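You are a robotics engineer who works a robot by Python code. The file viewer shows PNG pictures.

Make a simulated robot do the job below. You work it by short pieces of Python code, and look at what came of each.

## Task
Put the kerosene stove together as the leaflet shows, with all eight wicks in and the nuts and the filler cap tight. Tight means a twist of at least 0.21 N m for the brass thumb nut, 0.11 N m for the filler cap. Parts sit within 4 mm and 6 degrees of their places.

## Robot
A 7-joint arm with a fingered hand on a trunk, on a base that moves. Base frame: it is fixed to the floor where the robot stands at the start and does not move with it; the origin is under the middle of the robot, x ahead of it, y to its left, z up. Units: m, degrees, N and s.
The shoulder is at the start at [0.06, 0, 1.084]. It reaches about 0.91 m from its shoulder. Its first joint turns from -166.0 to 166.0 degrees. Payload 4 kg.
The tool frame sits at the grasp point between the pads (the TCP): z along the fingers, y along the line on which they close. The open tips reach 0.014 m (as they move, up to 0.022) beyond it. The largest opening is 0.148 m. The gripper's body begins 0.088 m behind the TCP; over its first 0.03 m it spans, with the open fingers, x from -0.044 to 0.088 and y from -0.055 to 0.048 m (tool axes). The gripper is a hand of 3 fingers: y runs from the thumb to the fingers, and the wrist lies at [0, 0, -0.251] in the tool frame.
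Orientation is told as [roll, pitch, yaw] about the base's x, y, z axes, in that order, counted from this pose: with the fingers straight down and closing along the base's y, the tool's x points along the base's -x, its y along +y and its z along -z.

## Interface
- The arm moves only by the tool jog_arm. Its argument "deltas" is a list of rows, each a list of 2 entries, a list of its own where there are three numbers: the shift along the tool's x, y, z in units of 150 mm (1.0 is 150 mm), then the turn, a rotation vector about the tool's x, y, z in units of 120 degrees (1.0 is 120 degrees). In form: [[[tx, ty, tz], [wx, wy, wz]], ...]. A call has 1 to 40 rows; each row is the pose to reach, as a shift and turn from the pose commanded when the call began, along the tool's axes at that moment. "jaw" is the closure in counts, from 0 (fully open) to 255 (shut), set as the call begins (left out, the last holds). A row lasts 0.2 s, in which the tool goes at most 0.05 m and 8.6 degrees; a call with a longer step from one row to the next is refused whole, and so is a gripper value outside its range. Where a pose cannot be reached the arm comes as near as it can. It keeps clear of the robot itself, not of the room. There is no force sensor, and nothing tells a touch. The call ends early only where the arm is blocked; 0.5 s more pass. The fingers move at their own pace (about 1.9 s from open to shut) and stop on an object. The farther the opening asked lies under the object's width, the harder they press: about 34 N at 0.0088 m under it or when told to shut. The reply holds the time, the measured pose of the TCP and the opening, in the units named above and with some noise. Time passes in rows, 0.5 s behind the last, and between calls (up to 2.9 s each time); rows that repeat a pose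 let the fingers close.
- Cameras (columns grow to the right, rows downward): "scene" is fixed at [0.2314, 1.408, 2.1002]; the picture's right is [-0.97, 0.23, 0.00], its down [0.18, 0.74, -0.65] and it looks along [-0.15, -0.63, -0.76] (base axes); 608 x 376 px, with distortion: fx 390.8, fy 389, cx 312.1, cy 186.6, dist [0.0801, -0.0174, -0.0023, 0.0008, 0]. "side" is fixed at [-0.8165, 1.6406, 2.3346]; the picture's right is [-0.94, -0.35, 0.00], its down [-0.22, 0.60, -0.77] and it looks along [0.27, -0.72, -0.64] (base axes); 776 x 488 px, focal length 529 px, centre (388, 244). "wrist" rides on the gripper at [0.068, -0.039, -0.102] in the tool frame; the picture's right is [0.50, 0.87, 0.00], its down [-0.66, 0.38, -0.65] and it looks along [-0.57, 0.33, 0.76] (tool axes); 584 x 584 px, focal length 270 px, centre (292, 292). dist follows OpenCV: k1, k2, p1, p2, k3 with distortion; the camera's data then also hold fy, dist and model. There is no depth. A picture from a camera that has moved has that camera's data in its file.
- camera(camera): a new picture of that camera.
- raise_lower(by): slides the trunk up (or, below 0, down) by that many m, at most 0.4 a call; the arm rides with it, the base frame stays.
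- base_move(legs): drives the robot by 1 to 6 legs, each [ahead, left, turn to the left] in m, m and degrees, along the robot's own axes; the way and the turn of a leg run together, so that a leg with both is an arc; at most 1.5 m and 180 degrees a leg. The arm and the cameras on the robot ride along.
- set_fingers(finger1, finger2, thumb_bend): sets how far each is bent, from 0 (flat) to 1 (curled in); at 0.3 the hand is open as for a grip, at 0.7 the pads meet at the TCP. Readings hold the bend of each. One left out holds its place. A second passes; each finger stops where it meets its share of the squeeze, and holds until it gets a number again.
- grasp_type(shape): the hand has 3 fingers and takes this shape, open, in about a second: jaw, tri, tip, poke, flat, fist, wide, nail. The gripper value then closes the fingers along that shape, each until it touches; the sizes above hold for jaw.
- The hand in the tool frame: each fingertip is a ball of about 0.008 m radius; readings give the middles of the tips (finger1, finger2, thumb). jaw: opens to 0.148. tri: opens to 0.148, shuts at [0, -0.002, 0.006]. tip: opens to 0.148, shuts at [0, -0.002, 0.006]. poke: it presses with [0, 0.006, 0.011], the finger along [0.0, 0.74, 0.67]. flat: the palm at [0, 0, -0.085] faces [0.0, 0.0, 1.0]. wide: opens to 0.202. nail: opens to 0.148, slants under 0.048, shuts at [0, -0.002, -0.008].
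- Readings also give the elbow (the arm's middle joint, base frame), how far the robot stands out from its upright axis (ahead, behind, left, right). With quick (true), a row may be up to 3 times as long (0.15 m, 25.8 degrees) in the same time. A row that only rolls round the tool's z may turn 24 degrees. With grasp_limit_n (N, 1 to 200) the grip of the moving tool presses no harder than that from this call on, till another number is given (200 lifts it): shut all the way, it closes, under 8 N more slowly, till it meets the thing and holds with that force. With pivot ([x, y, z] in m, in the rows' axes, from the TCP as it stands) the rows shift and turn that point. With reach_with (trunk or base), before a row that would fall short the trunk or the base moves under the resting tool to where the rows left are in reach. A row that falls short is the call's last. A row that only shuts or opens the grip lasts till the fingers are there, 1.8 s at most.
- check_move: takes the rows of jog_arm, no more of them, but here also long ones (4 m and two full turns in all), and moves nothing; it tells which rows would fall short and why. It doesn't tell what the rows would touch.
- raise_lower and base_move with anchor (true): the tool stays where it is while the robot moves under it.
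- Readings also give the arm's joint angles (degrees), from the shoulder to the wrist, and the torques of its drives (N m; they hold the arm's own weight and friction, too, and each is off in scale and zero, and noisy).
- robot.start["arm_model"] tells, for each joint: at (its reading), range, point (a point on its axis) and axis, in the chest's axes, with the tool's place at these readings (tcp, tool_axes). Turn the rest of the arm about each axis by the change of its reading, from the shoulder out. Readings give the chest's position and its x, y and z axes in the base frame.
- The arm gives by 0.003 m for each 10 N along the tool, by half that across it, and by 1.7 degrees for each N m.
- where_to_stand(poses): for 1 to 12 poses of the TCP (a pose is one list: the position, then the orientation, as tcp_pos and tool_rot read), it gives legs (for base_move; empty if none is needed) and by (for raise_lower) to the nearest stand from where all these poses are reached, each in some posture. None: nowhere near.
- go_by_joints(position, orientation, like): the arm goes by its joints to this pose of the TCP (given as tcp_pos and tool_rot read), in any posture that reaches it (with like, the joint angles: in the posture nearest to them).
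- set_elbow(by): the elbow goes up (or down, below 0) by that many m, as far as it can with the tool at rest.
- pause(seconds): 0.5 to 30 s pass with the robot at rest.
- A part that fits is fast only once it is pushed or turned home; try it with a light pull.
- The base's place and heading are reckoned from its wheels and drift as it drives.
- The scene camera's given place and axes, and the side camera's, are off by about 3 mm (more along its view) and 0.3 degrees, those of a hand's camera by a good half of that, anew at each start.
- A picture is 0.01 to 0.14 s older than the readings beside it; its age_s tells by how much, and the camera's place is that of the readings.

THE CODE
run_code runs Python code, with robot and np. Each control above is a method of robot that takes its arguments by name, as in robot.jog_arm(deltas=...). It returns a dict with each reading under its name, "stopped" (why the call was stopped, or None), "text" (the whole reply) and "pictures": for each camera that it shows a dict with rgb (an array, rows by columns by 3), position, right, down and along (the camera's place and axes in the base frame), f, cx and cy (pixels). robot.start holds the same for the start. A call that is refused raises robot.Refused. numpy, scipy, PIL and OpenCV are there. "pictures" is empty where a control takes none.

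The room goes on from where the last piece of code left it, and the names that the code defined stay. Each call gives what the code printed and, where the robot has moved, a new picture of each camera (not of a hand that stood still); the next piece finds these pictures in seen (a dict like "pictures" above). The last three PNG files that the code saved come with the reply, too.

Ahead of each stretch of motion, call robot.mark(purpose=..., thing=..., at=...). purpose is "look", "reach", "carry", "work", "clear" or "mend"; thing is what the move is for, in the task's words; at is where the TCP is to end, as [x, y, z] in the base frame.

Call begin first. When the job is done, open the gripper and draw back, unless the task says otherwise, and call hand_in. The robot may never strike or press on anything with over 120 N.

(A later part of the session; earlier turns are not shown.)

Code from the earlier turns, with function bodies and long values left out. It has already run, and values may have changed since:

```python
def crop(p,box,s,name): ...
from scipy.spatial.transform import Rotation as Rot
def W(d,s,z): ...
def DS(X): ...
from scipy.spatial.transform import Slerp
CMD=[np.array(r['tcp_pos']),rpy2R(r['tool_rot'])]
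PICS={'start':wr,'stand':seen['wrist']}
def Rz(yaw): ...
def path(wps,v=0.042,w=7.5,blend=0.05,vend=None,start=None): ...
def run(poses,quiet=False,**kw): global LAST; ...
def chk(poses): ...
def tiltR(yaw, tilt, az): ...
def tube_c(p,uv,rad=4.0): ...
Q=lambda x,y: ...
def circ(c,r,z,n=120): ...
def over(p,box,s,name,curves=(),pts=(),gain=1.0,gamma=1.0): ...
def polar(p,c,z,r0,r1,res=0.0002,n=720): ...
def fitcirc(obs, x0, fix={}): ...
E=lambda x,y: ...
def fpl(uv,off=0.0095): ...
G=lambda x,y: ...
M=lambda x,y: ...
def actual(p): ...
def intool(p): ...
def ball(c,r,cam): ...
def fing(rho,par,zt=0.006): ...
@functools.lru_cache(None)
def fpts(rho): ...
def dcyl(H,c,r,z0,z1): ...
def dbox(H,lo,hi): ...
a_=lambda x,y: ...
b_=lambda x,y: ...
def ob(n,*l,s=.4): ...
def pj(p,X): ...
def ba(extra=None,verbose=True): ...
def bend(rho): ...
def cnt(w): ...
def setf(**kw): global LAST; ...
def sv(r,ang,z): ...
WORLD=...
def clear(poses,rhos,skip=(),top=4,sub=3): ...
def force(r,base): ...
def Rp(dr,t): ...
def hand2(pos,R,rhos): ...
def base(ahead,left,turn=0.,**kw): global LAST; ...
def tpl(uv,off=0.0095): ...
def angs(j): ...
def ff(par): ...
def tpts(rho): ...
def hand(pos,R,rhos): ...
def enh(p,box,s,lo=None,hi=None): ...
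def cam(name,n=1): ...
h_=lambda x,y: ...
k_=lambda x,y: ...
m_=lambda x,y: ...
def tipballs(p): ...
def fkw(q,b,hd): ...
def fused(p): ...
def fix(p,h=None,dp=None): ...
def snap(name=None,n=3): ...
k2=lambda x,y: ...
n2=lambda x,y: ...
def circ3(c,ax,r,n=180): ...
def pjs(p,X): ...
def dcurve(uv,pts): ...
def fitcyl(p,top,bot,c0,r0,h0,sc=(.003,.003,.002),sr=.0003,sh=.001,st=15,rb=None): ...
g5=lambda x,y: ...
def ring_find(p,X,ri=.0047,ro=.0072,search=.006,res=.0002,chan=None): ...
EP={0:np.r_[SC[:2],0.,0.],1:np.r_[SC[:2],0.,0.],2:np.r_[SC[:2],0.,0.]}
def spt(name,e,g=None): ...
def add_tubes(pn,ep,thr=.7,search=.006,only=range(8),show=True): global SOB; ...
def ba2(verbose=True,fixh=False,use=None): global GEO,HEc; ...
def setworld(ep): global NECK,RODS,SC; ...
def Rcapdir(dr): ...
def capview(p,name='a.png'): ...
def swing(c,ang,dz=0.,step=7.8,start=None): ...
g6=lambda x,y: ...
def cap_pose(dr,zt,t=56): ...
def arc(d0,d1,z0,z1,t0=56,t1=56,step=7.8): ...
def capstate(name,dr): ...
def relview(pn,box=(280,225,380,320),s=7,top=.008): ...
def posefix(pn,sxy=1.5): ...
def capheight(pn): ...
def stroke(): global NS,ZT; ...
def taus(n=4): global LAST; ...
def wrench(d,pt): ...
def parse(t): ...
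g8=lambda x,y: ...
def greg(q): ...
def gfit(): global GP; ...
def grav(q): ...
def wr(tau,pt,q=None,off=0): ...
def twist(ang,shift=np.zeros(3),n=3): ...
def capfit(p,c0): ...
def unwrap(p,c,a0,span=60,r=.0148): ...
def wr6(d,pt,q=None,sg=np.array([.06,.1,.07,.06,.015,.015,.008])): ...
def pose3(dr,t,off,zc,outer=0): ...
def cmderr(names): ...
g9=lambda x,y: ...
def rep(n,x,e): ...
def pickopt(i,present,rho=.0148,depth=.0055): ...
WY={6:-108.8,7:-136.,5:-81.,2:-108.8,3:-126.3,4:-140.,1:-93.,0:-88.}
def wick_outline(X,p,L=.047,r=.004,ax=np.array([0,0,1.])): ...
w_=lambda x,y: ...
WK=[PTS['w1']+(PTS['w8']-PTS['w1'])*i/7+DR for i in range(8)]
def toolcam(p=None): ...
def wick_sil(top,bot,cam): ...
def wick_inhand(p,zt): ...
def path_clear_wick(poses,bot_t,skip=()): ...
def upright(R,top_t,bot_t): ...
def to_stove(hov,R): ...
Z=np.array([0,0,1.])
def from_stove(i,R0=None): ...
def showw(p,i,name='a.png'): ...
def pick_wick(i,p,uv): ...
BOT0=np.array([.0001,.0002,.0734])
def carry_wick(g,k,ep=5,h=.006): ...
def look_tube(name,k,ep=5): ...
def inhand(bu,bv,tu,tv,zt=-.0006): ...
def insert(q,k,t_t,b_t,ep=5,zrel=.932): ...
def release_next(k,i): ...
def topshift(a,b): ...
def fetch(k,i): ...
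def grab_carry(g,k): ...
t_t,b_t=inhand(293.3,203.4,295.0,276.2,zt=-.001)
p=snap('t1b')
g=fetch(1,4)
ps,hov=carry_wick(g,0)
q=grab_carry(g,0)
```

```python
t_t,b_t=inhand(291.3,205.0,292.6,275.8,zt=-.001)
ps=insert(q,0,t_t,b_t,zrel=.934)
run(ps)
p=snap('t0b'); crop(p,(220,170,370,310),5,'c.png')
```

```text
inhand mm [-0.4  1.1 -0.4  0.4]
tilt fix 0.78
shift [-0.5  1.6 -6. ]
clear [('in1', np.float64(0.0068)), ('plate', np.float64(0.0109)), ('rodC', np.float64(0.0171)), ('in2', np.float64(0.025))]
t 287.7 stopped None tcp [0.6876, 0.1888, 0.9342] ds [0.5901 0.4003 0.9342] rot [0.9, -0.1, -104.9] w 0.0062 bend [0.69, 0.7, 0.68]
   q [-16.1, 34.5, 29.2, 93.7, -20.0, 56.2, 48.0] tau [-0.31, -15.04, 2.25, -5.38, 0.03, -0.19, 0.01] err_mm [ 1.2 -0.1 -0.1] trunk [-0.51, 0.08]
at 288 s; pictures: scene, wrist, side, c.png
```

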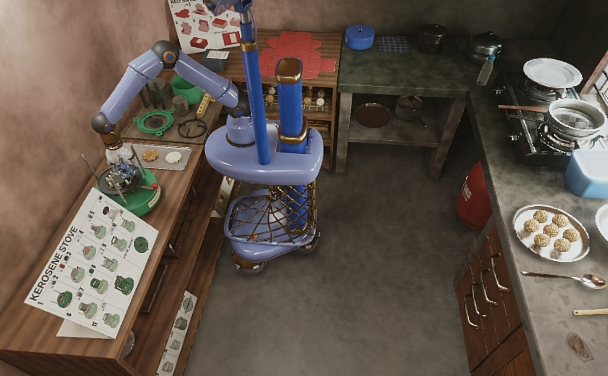

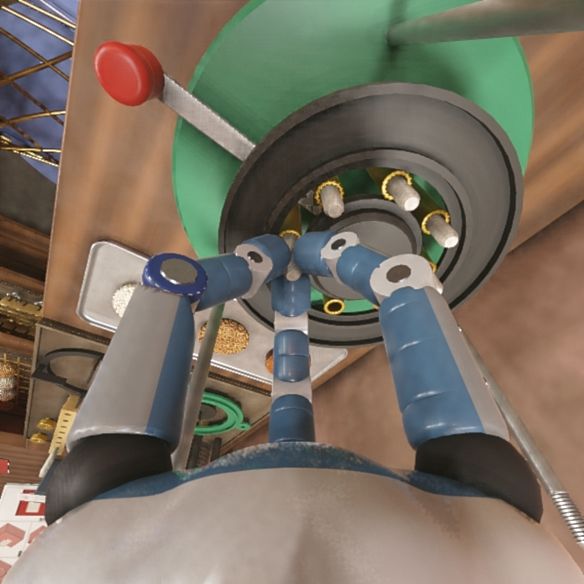

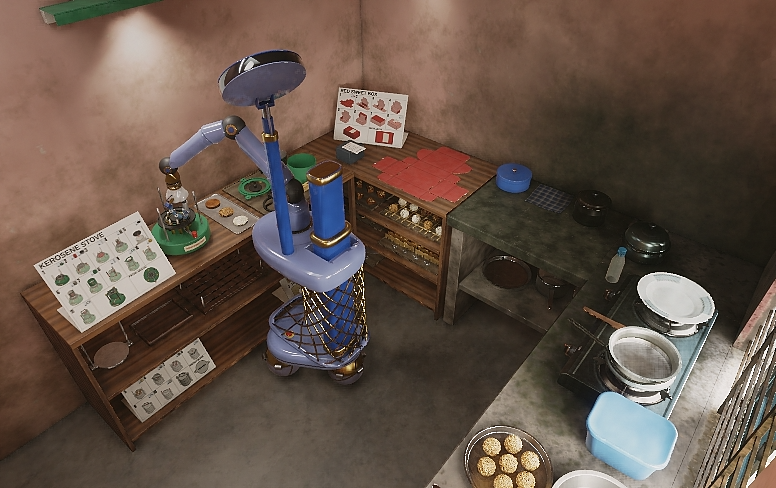

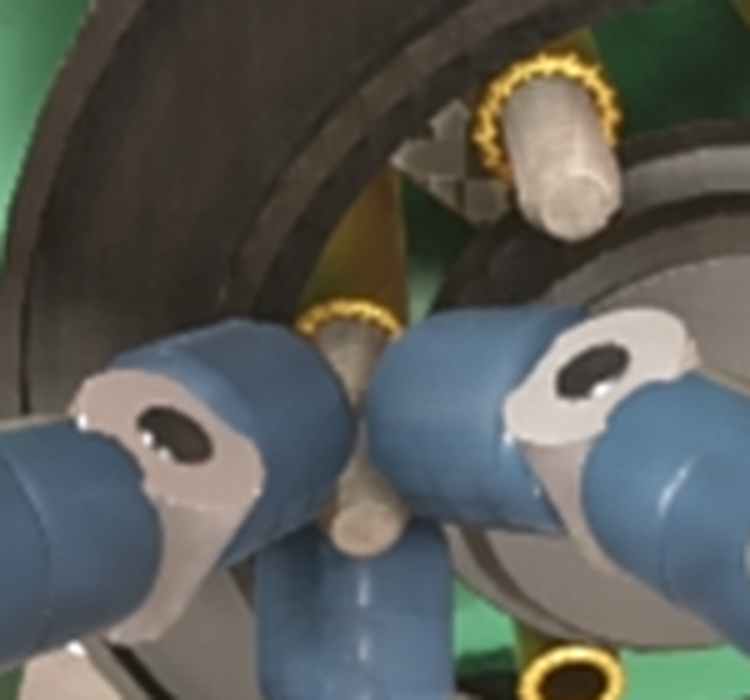

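```python
def clr(poses,rhos,skip=(),sub=3,start=None,top=4):
    pp=[tuple(start or CMD)]+list(poses); res={}
    for a,b in zip(pp[:-1],pp[1:]):
        sl=Slerp([0,1],Rot.from_matrix([a[1],b[1]]))
        for t in np.linspace(0,1,sub+1)[1:]:
            H=hand(a[0]+(b[0]-a[0])*t,sl(t).as_matrix(),rhos)
            for k,v in WORLD.items():
                if k not in skip: res[k]=min(res.get(k,9),dcyl(H,*v))
            res['wall']=min(res.get('wall',9),(0.835-DS(H[:,:3])[:,0]-H[:,3]).min())
    o=sorted(res.items(),key=lambda x:x[1])[:top]
    if top: print('clear',[(k,round(float(v),4)) for k,v in o])
    return min(res.values())
def from_stove(i):
    R0=CMD[1]; R1=Rz(WY[i]); c0=CMD[0]
    Rm=Slerp([0,1],Rot.from_matrix([R0,R1]))([.15,.9]).as_matrix()
    w=WK[i]
    return [(np.array([c0[0],c0[1],1.0]),R0),(W(.662,.33,1.025),Rm[0]),(w+np.array([0,0,.085])+W(.0,.03,0),Rm[1]),(w+np.array([0,0,.038]),R1)]
m=clr(path(from_stove(1),v=.046,w=8,blend=.04),.017,skip=('plate',))
assert m>.005
g=fetch(0,1)
ps,hov=carry_wick(g,7); clear(ps,.0115,top=4); path_clear_wick(ps,BOT0,skip=('plate',))
```

```text
clear [('in1', 0.0091), ('rodC', 0.0186), ('green', 0.0187), ('w2', 0.0253)]
clear [('w1', np.float64(0.0082)), ('green', np.float64(0.0084)), ('in1', np.float64(0.0092)), ('rodC', np.float64(0.0187))]
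t 294.3 stopped None tcp [0.3461, -0.4779, 0.8615] ds [ 0.4816 -0.3409  0.8615] rot [-0.2, 0.1, -92.2] w 0.0176 bend [0.65, 0.65, 0.65]
   q [64.1, 44.4, 11.1, 86.0, -10.3, 50.7, -66.3] tau [0.09, -18.55, 1.17, -5.12, -0.01, -0.09, -0.01] err_mm [-1.1  0.2  0.2] trunk [-0.51, 0.08]
clear [('w1', np.float64(0.0084)), ('green', np.float64(0.0099)), ('rodC', np.float64(0.0219)), ('in0', np.float64(0.0488))]
wick clear w1 0.0217
at 294 s; pictures: scene, wrist, side, b.png, a.png
```

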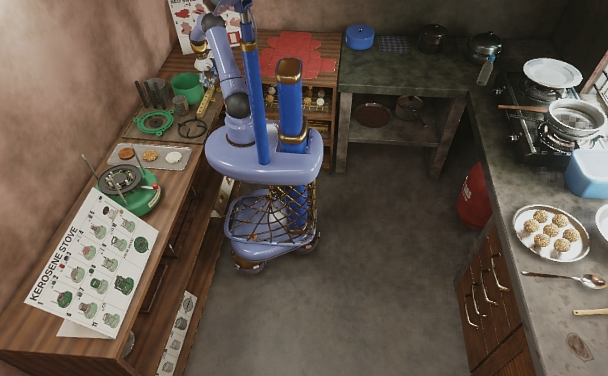

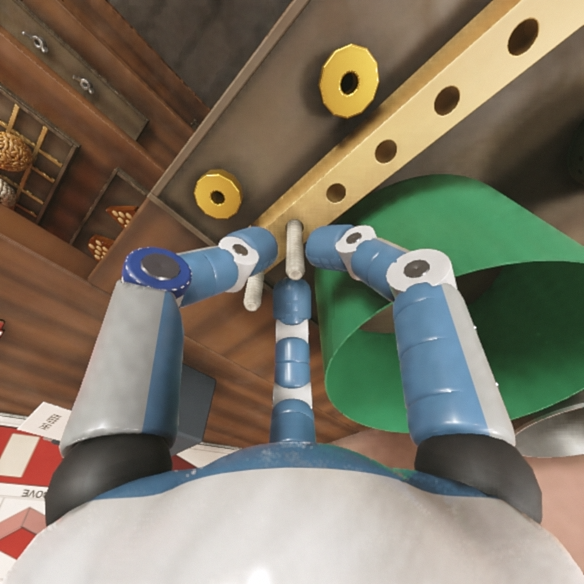

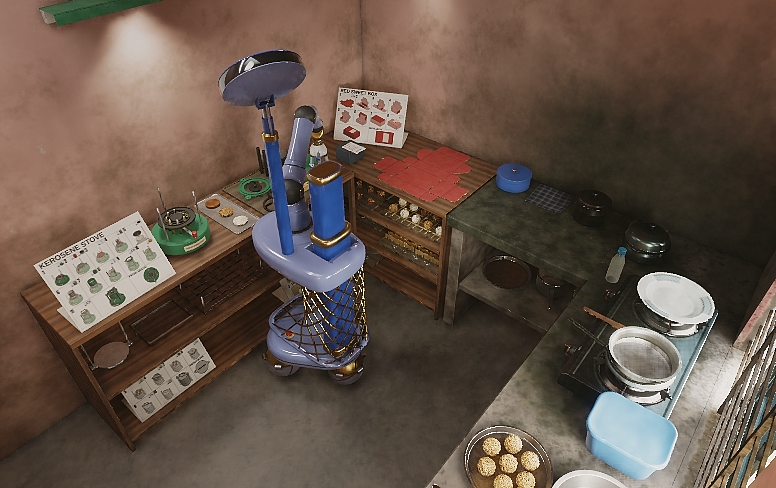

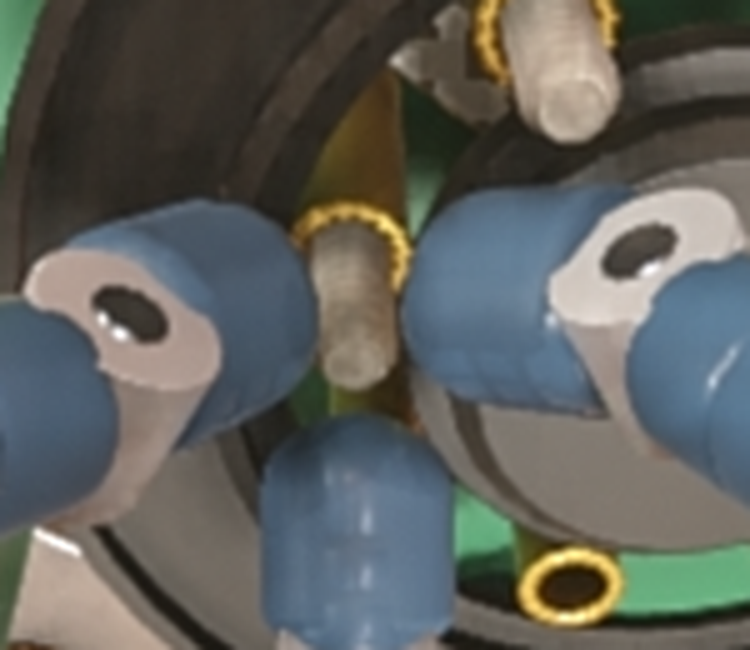

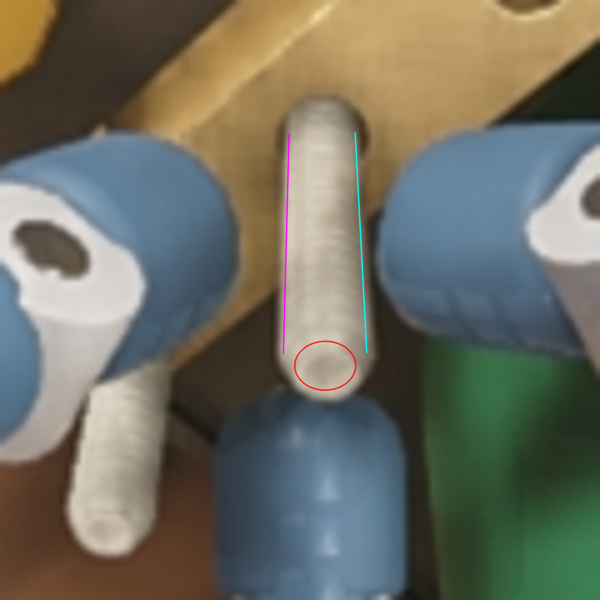

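```python
q=grab_carry(g,7)
```

```text
t 295.7 stopped None tcp [0.3461, -0.4778, 0.8612] ds [ 0.4816 -0.3408  0.8612] rot [-0.2, 0.1, -92.2] w 0.0051 bend [0.69, 0.69, 0.68]
   q [64.1, 44.4, 11.1, 86.1, -10.3, 50.6, -66.3] tau [0.13, -18.21, 1.31, -5.37, -0.04, -0.03, -0.01] err_mm [-1.1  0.3 -0.1] trunk [-0.51, 0.08]
clear [('w1', np.float64(0.0084)), ('green', np.float64(0.0099)), ('rodC', np.float64(0.0219)), ('in0', np.float64(0.0488))]
wick clear w1 0.0217
t 300.8 stopped None tcp [0.6996, 0.1579, 0.9838] ds [0.6114 0.3749 0.9838] rot [1.2, 0.0, -109.8] w 0.0054 bend [0.7, 0.69, 0.68]
   q [-13.3, 30.7, 28.1, 89.6, -16.6, 62.7, 46.4] tau [0.43, -15.27, 2.45, -5.61, 0.11, -0.12, -0.04] err_mm [1.3 0.3 0.7] trunk [-0.51, 0.08]
t7a [(6, 0.84, [-1.0, 0.5]), (7, 0.78, [-1.0, 0.6])]
posefix [ 0.75 -0.81  0.04 -0.02 -0.01  0.04]
model bot edge (np.float64(204.01202602313322), np.float64(291.51713682659823)) top [[294.758  275.7051]] bot-T [ 2.2 -0.   6.9]
at 301 s; pictures: scene, wrist, side, a.png
```

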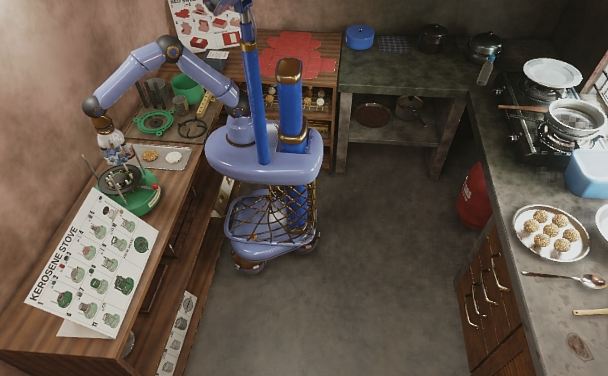

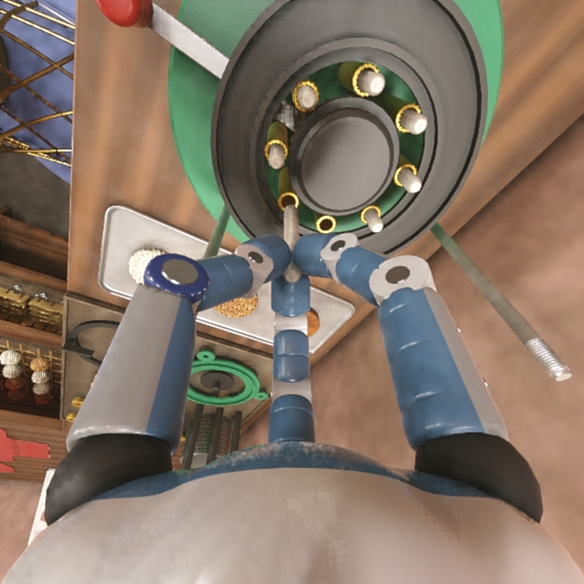

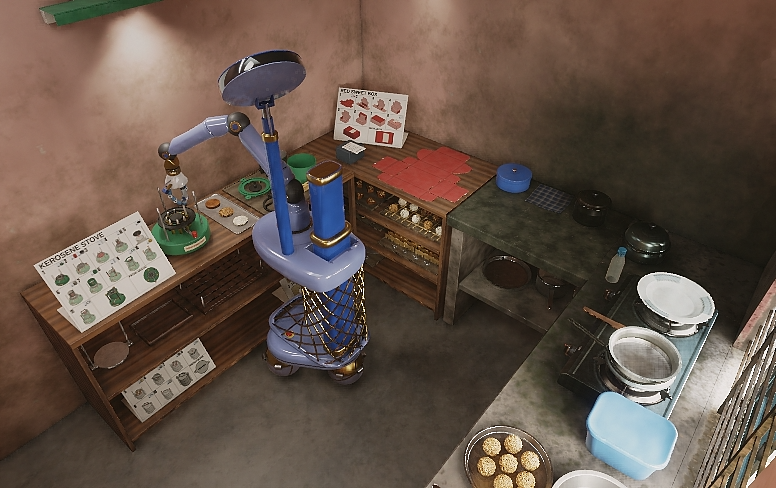

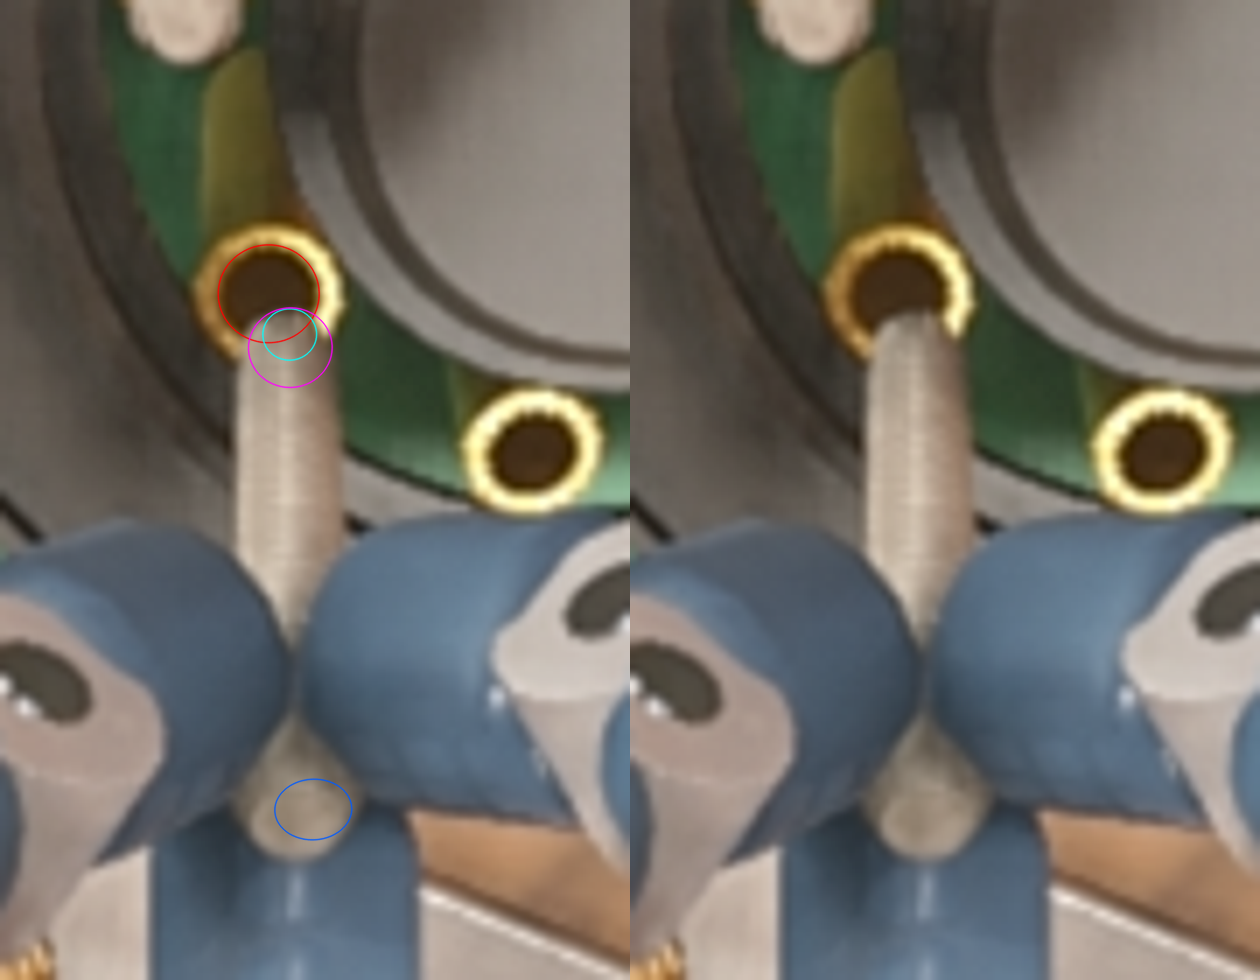

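```python
t_t,b_t=inhand(291.3,204.4,292.5,277.4)
ps=insert(q,7,t_t,b_t,zrel=.940)
assert clr(ps,.0145,top=0)>.004
run(ps)
p=snap('t7b'); crop(p,(220,170,370,310),5,'c.png')
```

```text
inhand mm [-1.5  1.7 -0.1  0.2]
tilt fix 1.06
shift [-2.3  0.2 -6.9]
clear [('rodC', np.float64(0.0065)), ('in0', np.float64(0.0129)), ('plate', np.float64(0.0155)), ('rodB', np.float64(0.0357))]
t 302.7 stopped None tcp [0.6975, 0.1585, 0.9396] ds [0.6092 0.3748 0.9396] rot [1.5, -0.9, -109.9] w 0.0055 bend [0.7, 0.69, 0.68]
   q [-14.0, 34.1, 28.0, 93.0, -20.3, 57.3, 49.8] tau [0.36, -15.64, 2.23, -5.05, 0.08, 0.04, -0.02] err_mm [ 0.4 -1.1  0.5] trunk [-0.51, 0.08]
at 303 s; pictures: scene, wrist, side, c.png
```

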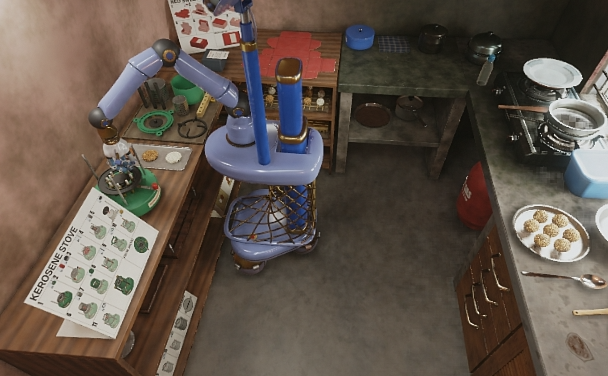

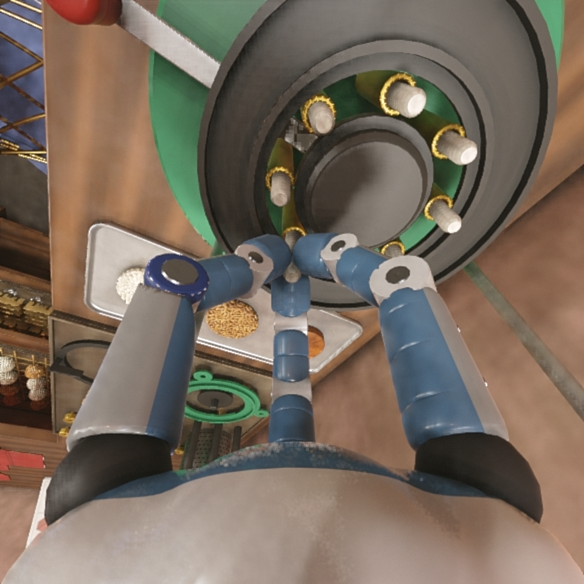

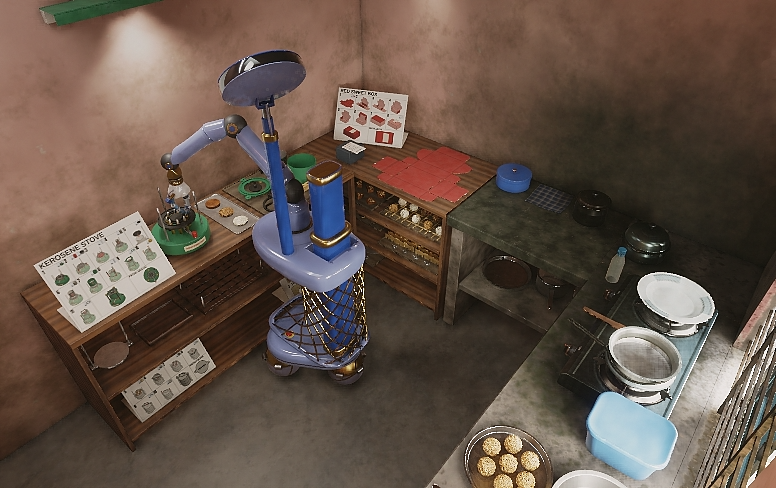

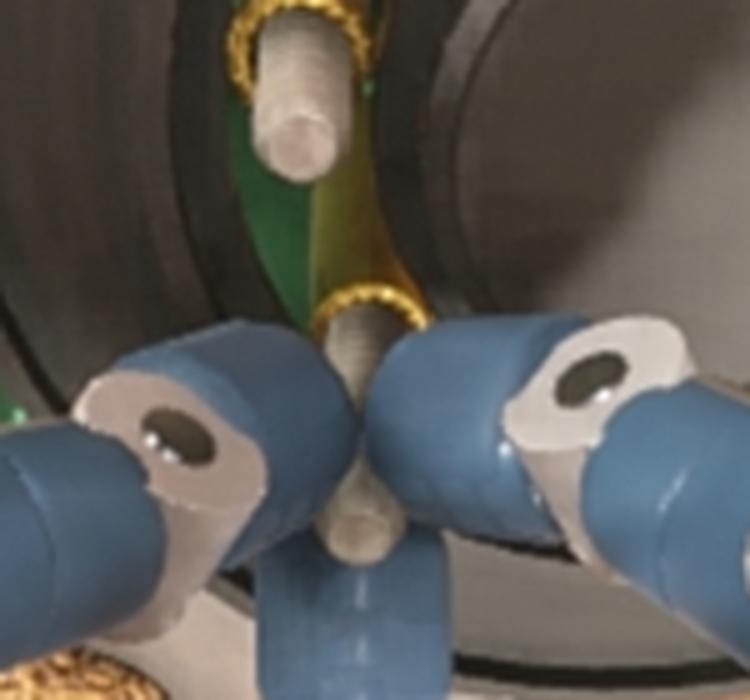

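```python
pp=path(from_stove(0),v=.046,w=8,blend=.04)
m=clr(pp,.017,skip=('plate',))
assert m>.004
g=fetch(7,0)
ps,hov=carry_wick(g,6); clear(ps,.0115,top=4); path_clear_wick(ps,BOT0,skip=('plate',))
```

```text
clear [('rodC', 0.0132), ('in0', 0.0165), ('w1', 0.0252), ('green', 0.0269)]
clear [('rodC', np.float64(0.0133)), ('green', np.float64(0.0144)), ('in0', np.float64(0.0166)), ('in1', np.float64(0.0382))]
t 309.4 stopped None tcp [0.336, -0.5068, 0.8597] ds [ 0.4814 -0.3715  0.8597] rot [-0.2, 0.0, -90.3] w 0.018 bend [0.65, 0.65, 0.65]
   q [65.5, 48.4, 11.4, 78.6, -10.7, 54.1, -70.3] tau [-0.27, -18.39, 1.21, -5.4, 0.01, -0.12, 0.02] err_mm [-0.8  0.4 -1.6] trunk [-0.51, 0.08]
clear [('green', np.float64(0.0169)), ('rodC', np.float64(0.0317)), ('in7', np.float64(0.0468)), ('in5', np.float64(0.0482))]
wick clear in7 0.0236
at 309 s; pictures: scene, wrist, side, b.png, a.png
```

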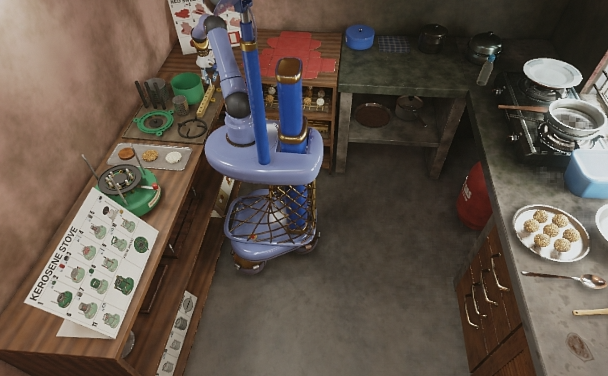

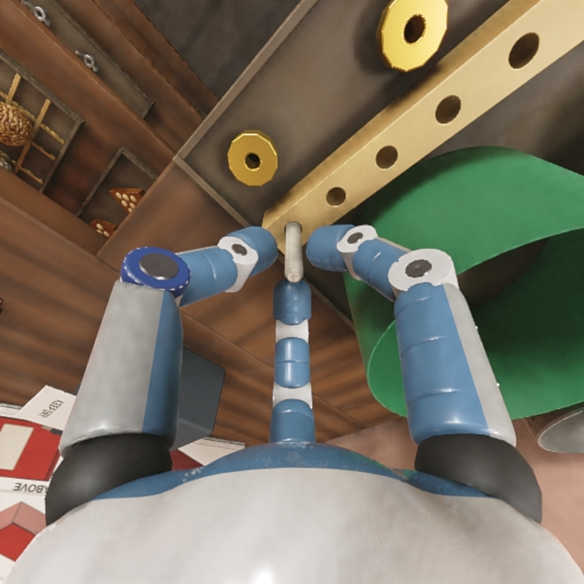

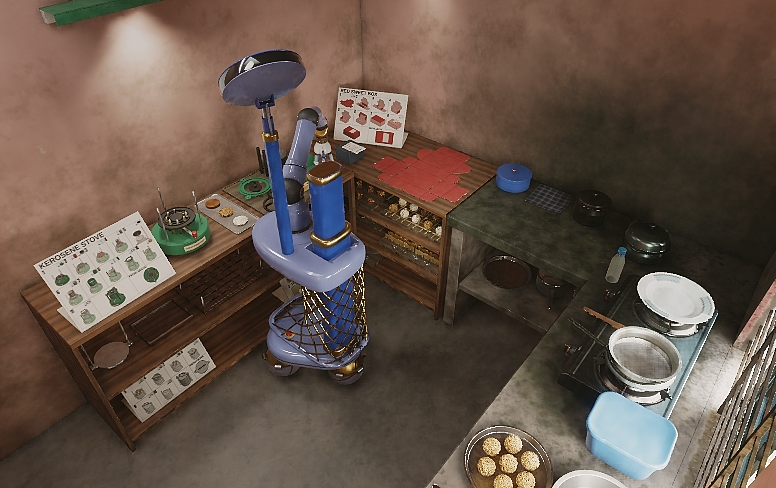

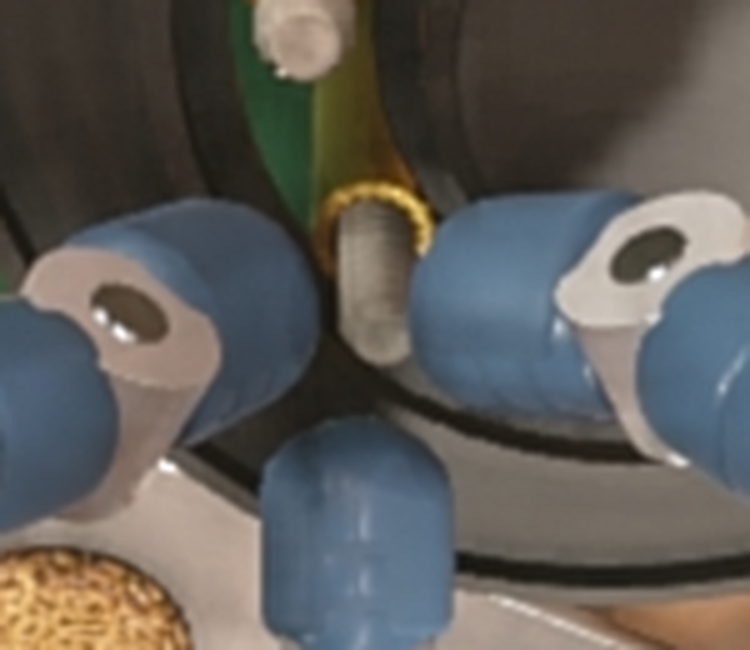

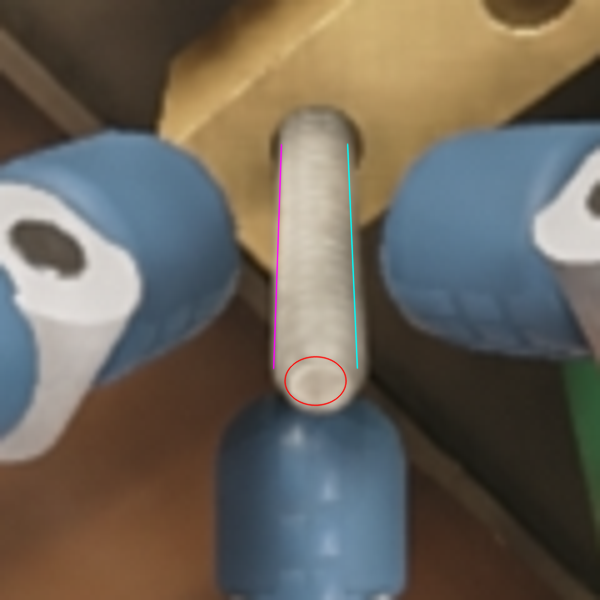

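```python
q=grab_carry(g,6)
```

```text
t 310.8 stopped None tcp [0.3363, -0.5069, 0.8597] ds [ 0.4817 -0.3715  0.8597] rot [-0.2, 0.0, -90.3] w 0.0066 bend [0.69, 0.7, 0.68]
   q [65.5, 48.4, 11.4, 78.6, -10.6, 54.1, -70.3] tau [0.09, -18.9, 1.26, -5.65, 0.01, -0.02, -0.01] err_mm [-0.5  0.3 -1.6] trunk [-0.51, 0.08]
clear [('green', np.float64(0.0169)), ('rodC', np.float64(0.0317)), ('in7', np.float64(0.0468)), ('in5', np.float64(0.0482))]
wick clear in7 0.0236
t 315.9 stopped None tcp [0.7277, 0.1454, 0.985] ds [0.642  0.3722 0.985 ] rot [1.4, -0.2, -109.9] w 0.0067 bend [0.69, 0.7, 0.68]
   q [-12.8, 34.8, 28.0, 82.9, -18.3, 65.5, 44.7] tau [0.33, -15.73, 2.25, -5.84, 0.06, -0.13, -0.04] err_mm [-1.   0.1  1.9] trunk [-0.51, 0.08]
t6a [(6, 0.8, [-0.5, 0.3])]
posefix [ 0.36 -0.38  0.01 -0.01 -0.01 -0.  ]
model bot edge (np.float64(204.01202602313322), np.float64(291.51713682659823)) top [[294.758  275.7051]] bot-T [-0.4 -0.6  8.7]
at 316 s; pictures: scene, wrist, side, a.png
```

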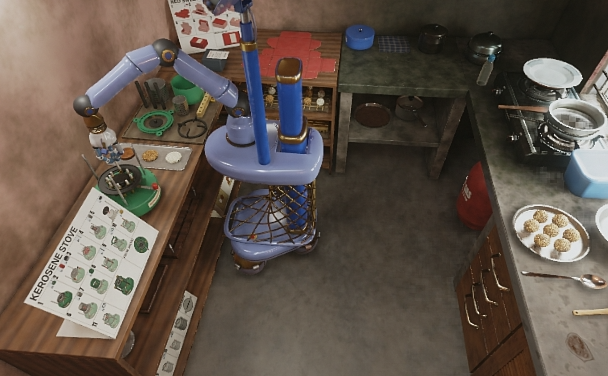

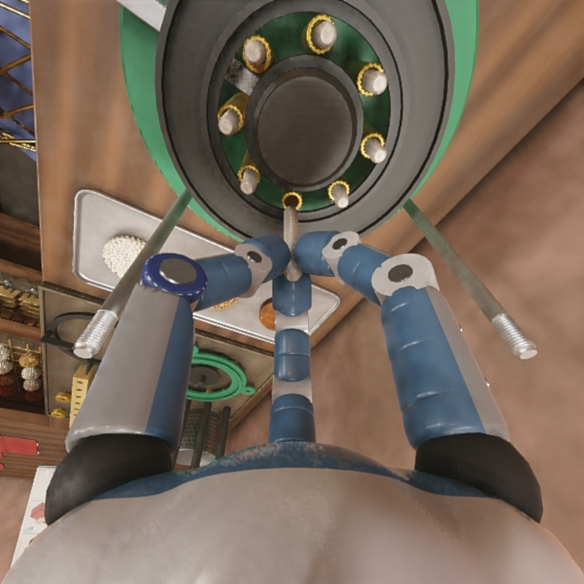

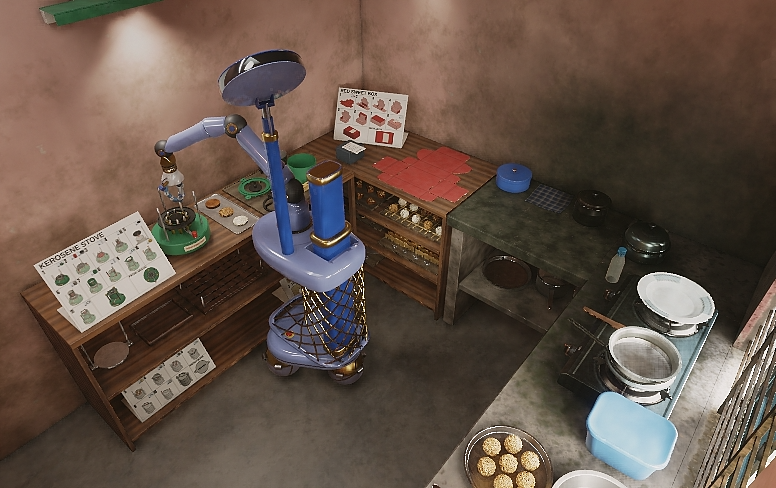

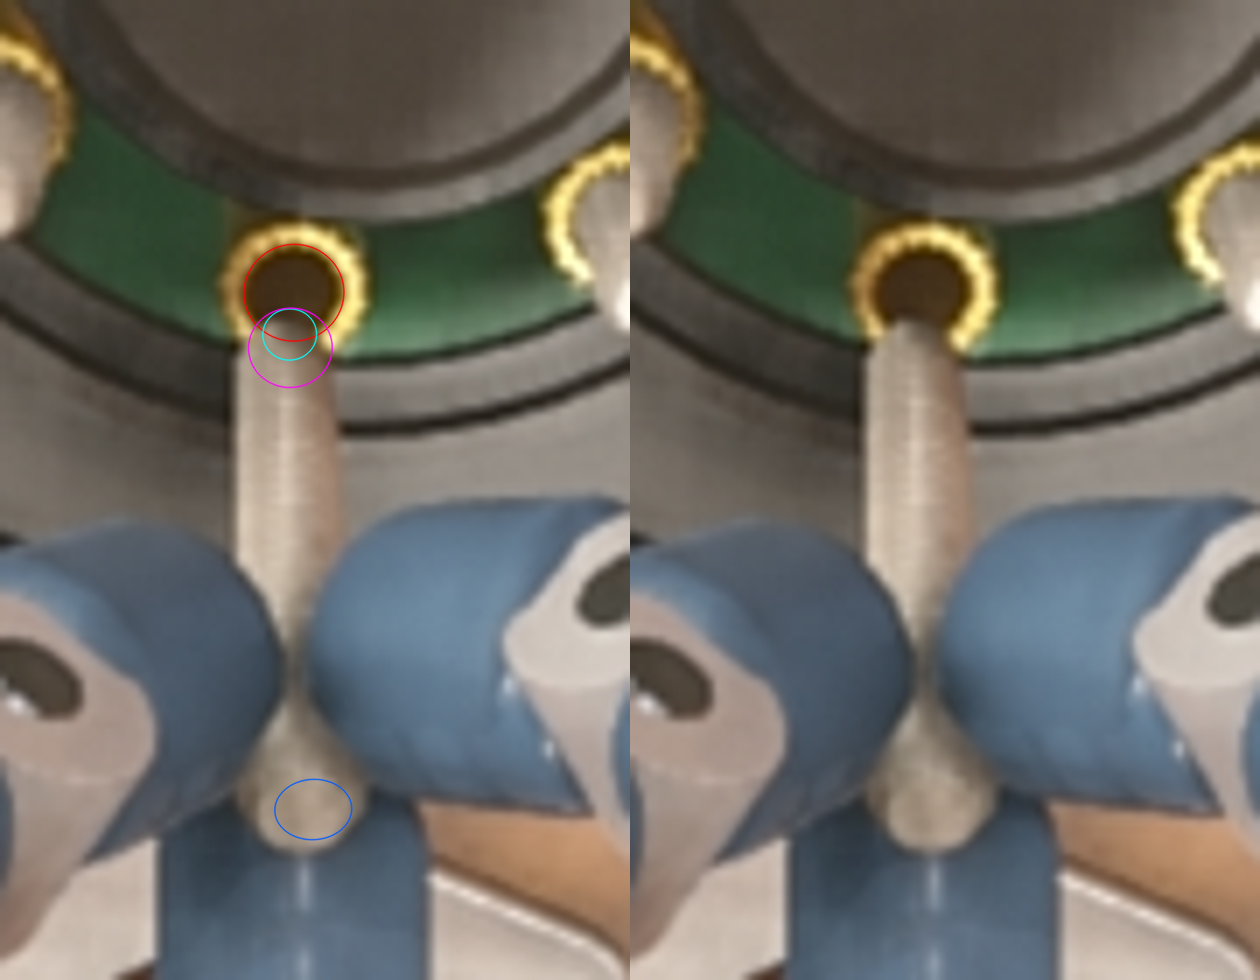

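```python
t_t,b_t=inhand(290.7,205.5,293.0,276.0,zt=-.0016)
ps=insert(q,6,t_t,b_t,zrel=.935)
assert clr(ps,.0145,top=0)>.003
run(ps)
p=snap('t6b'); crop(p,(220,170,370,310),5,'c.png')
```

```text
inhand mm [-0.   1.1 -0.7  0.1]
tilt fix 1.11
shift [ 0.5  1.4 -9.7]
clear [('in5', np.float64(0.0065)), ('in7', np.float64(0.0065)), ('plate', np.float64(0.0088)), ('rodC', np.float64(0.0237))]
t 317.9 stopped None tcp [0.7304, 0.144, 0.9316] ds [0.645  0.3717 0.9316] rot [1.0, 0.7, -109.9] w 0.0067 bend [0.69, 0.7, 0.68]
   q [-11.7, 39.0, 28.4, 86.2, -20.4, 58.8, 46.0] tau [0.34, -16.85, 2.6, -5.36, 0.06, -0.12, -0.06] err_mm [ 0.3 -1.  -0.7] trunk [-0.51, 0.08]
at 318 s; pictures: scene, wrist, side, c.png
```

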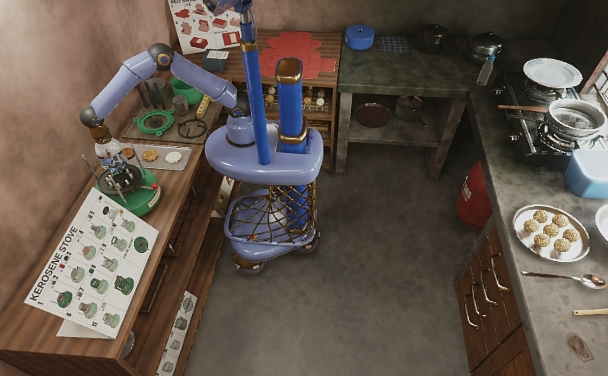

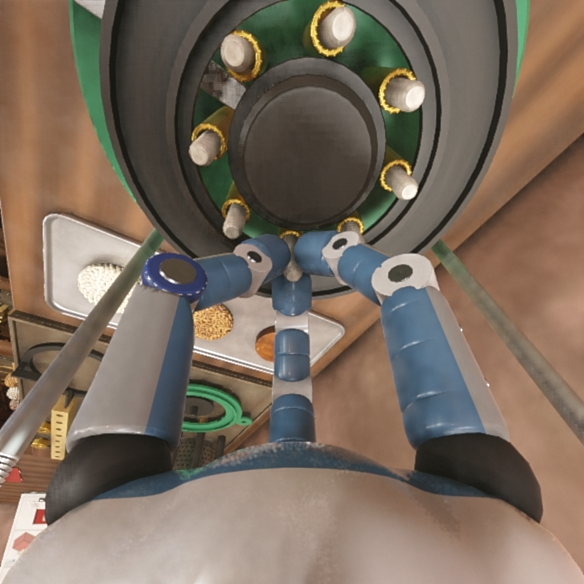

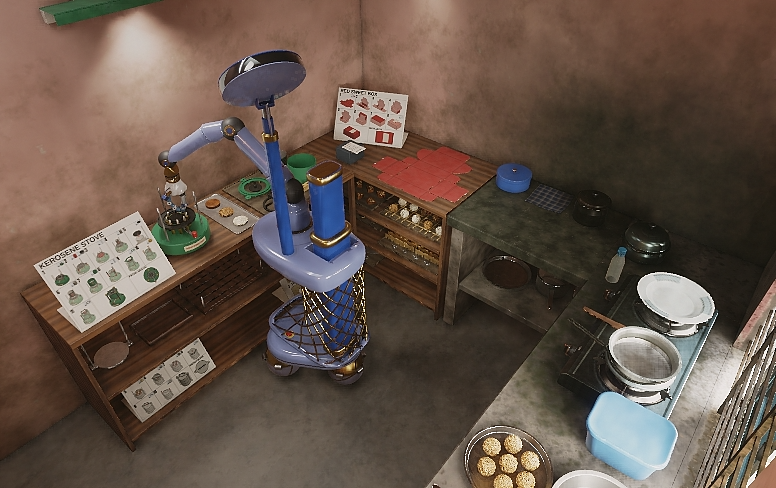

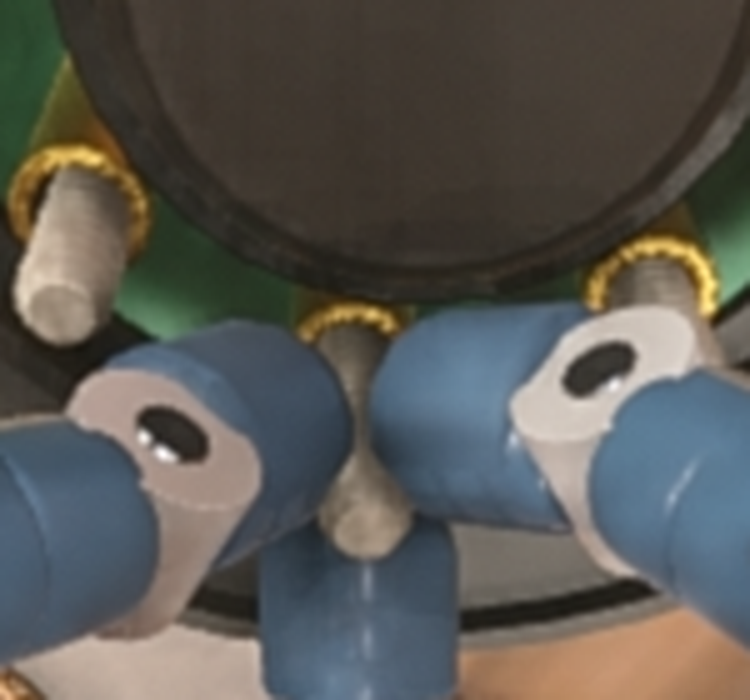

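```python
release_next(6,None)
q=fix(PICS['t6r'])
cur=[circ3(np.r_[spt('t%d'%i,EP[5])[:2],.9225],Z,.003) for i in range(8)]
over(q,(170,0,450,290),3.5,'a.png',curves=cur)
q=posefix('t6a')[0]
over(q,(190,0,410,230),4.5,'c.png',curves=cur)
```

```text
at 319 s; pictures: scene, wrist, side, b.png, a.png, c.png
```

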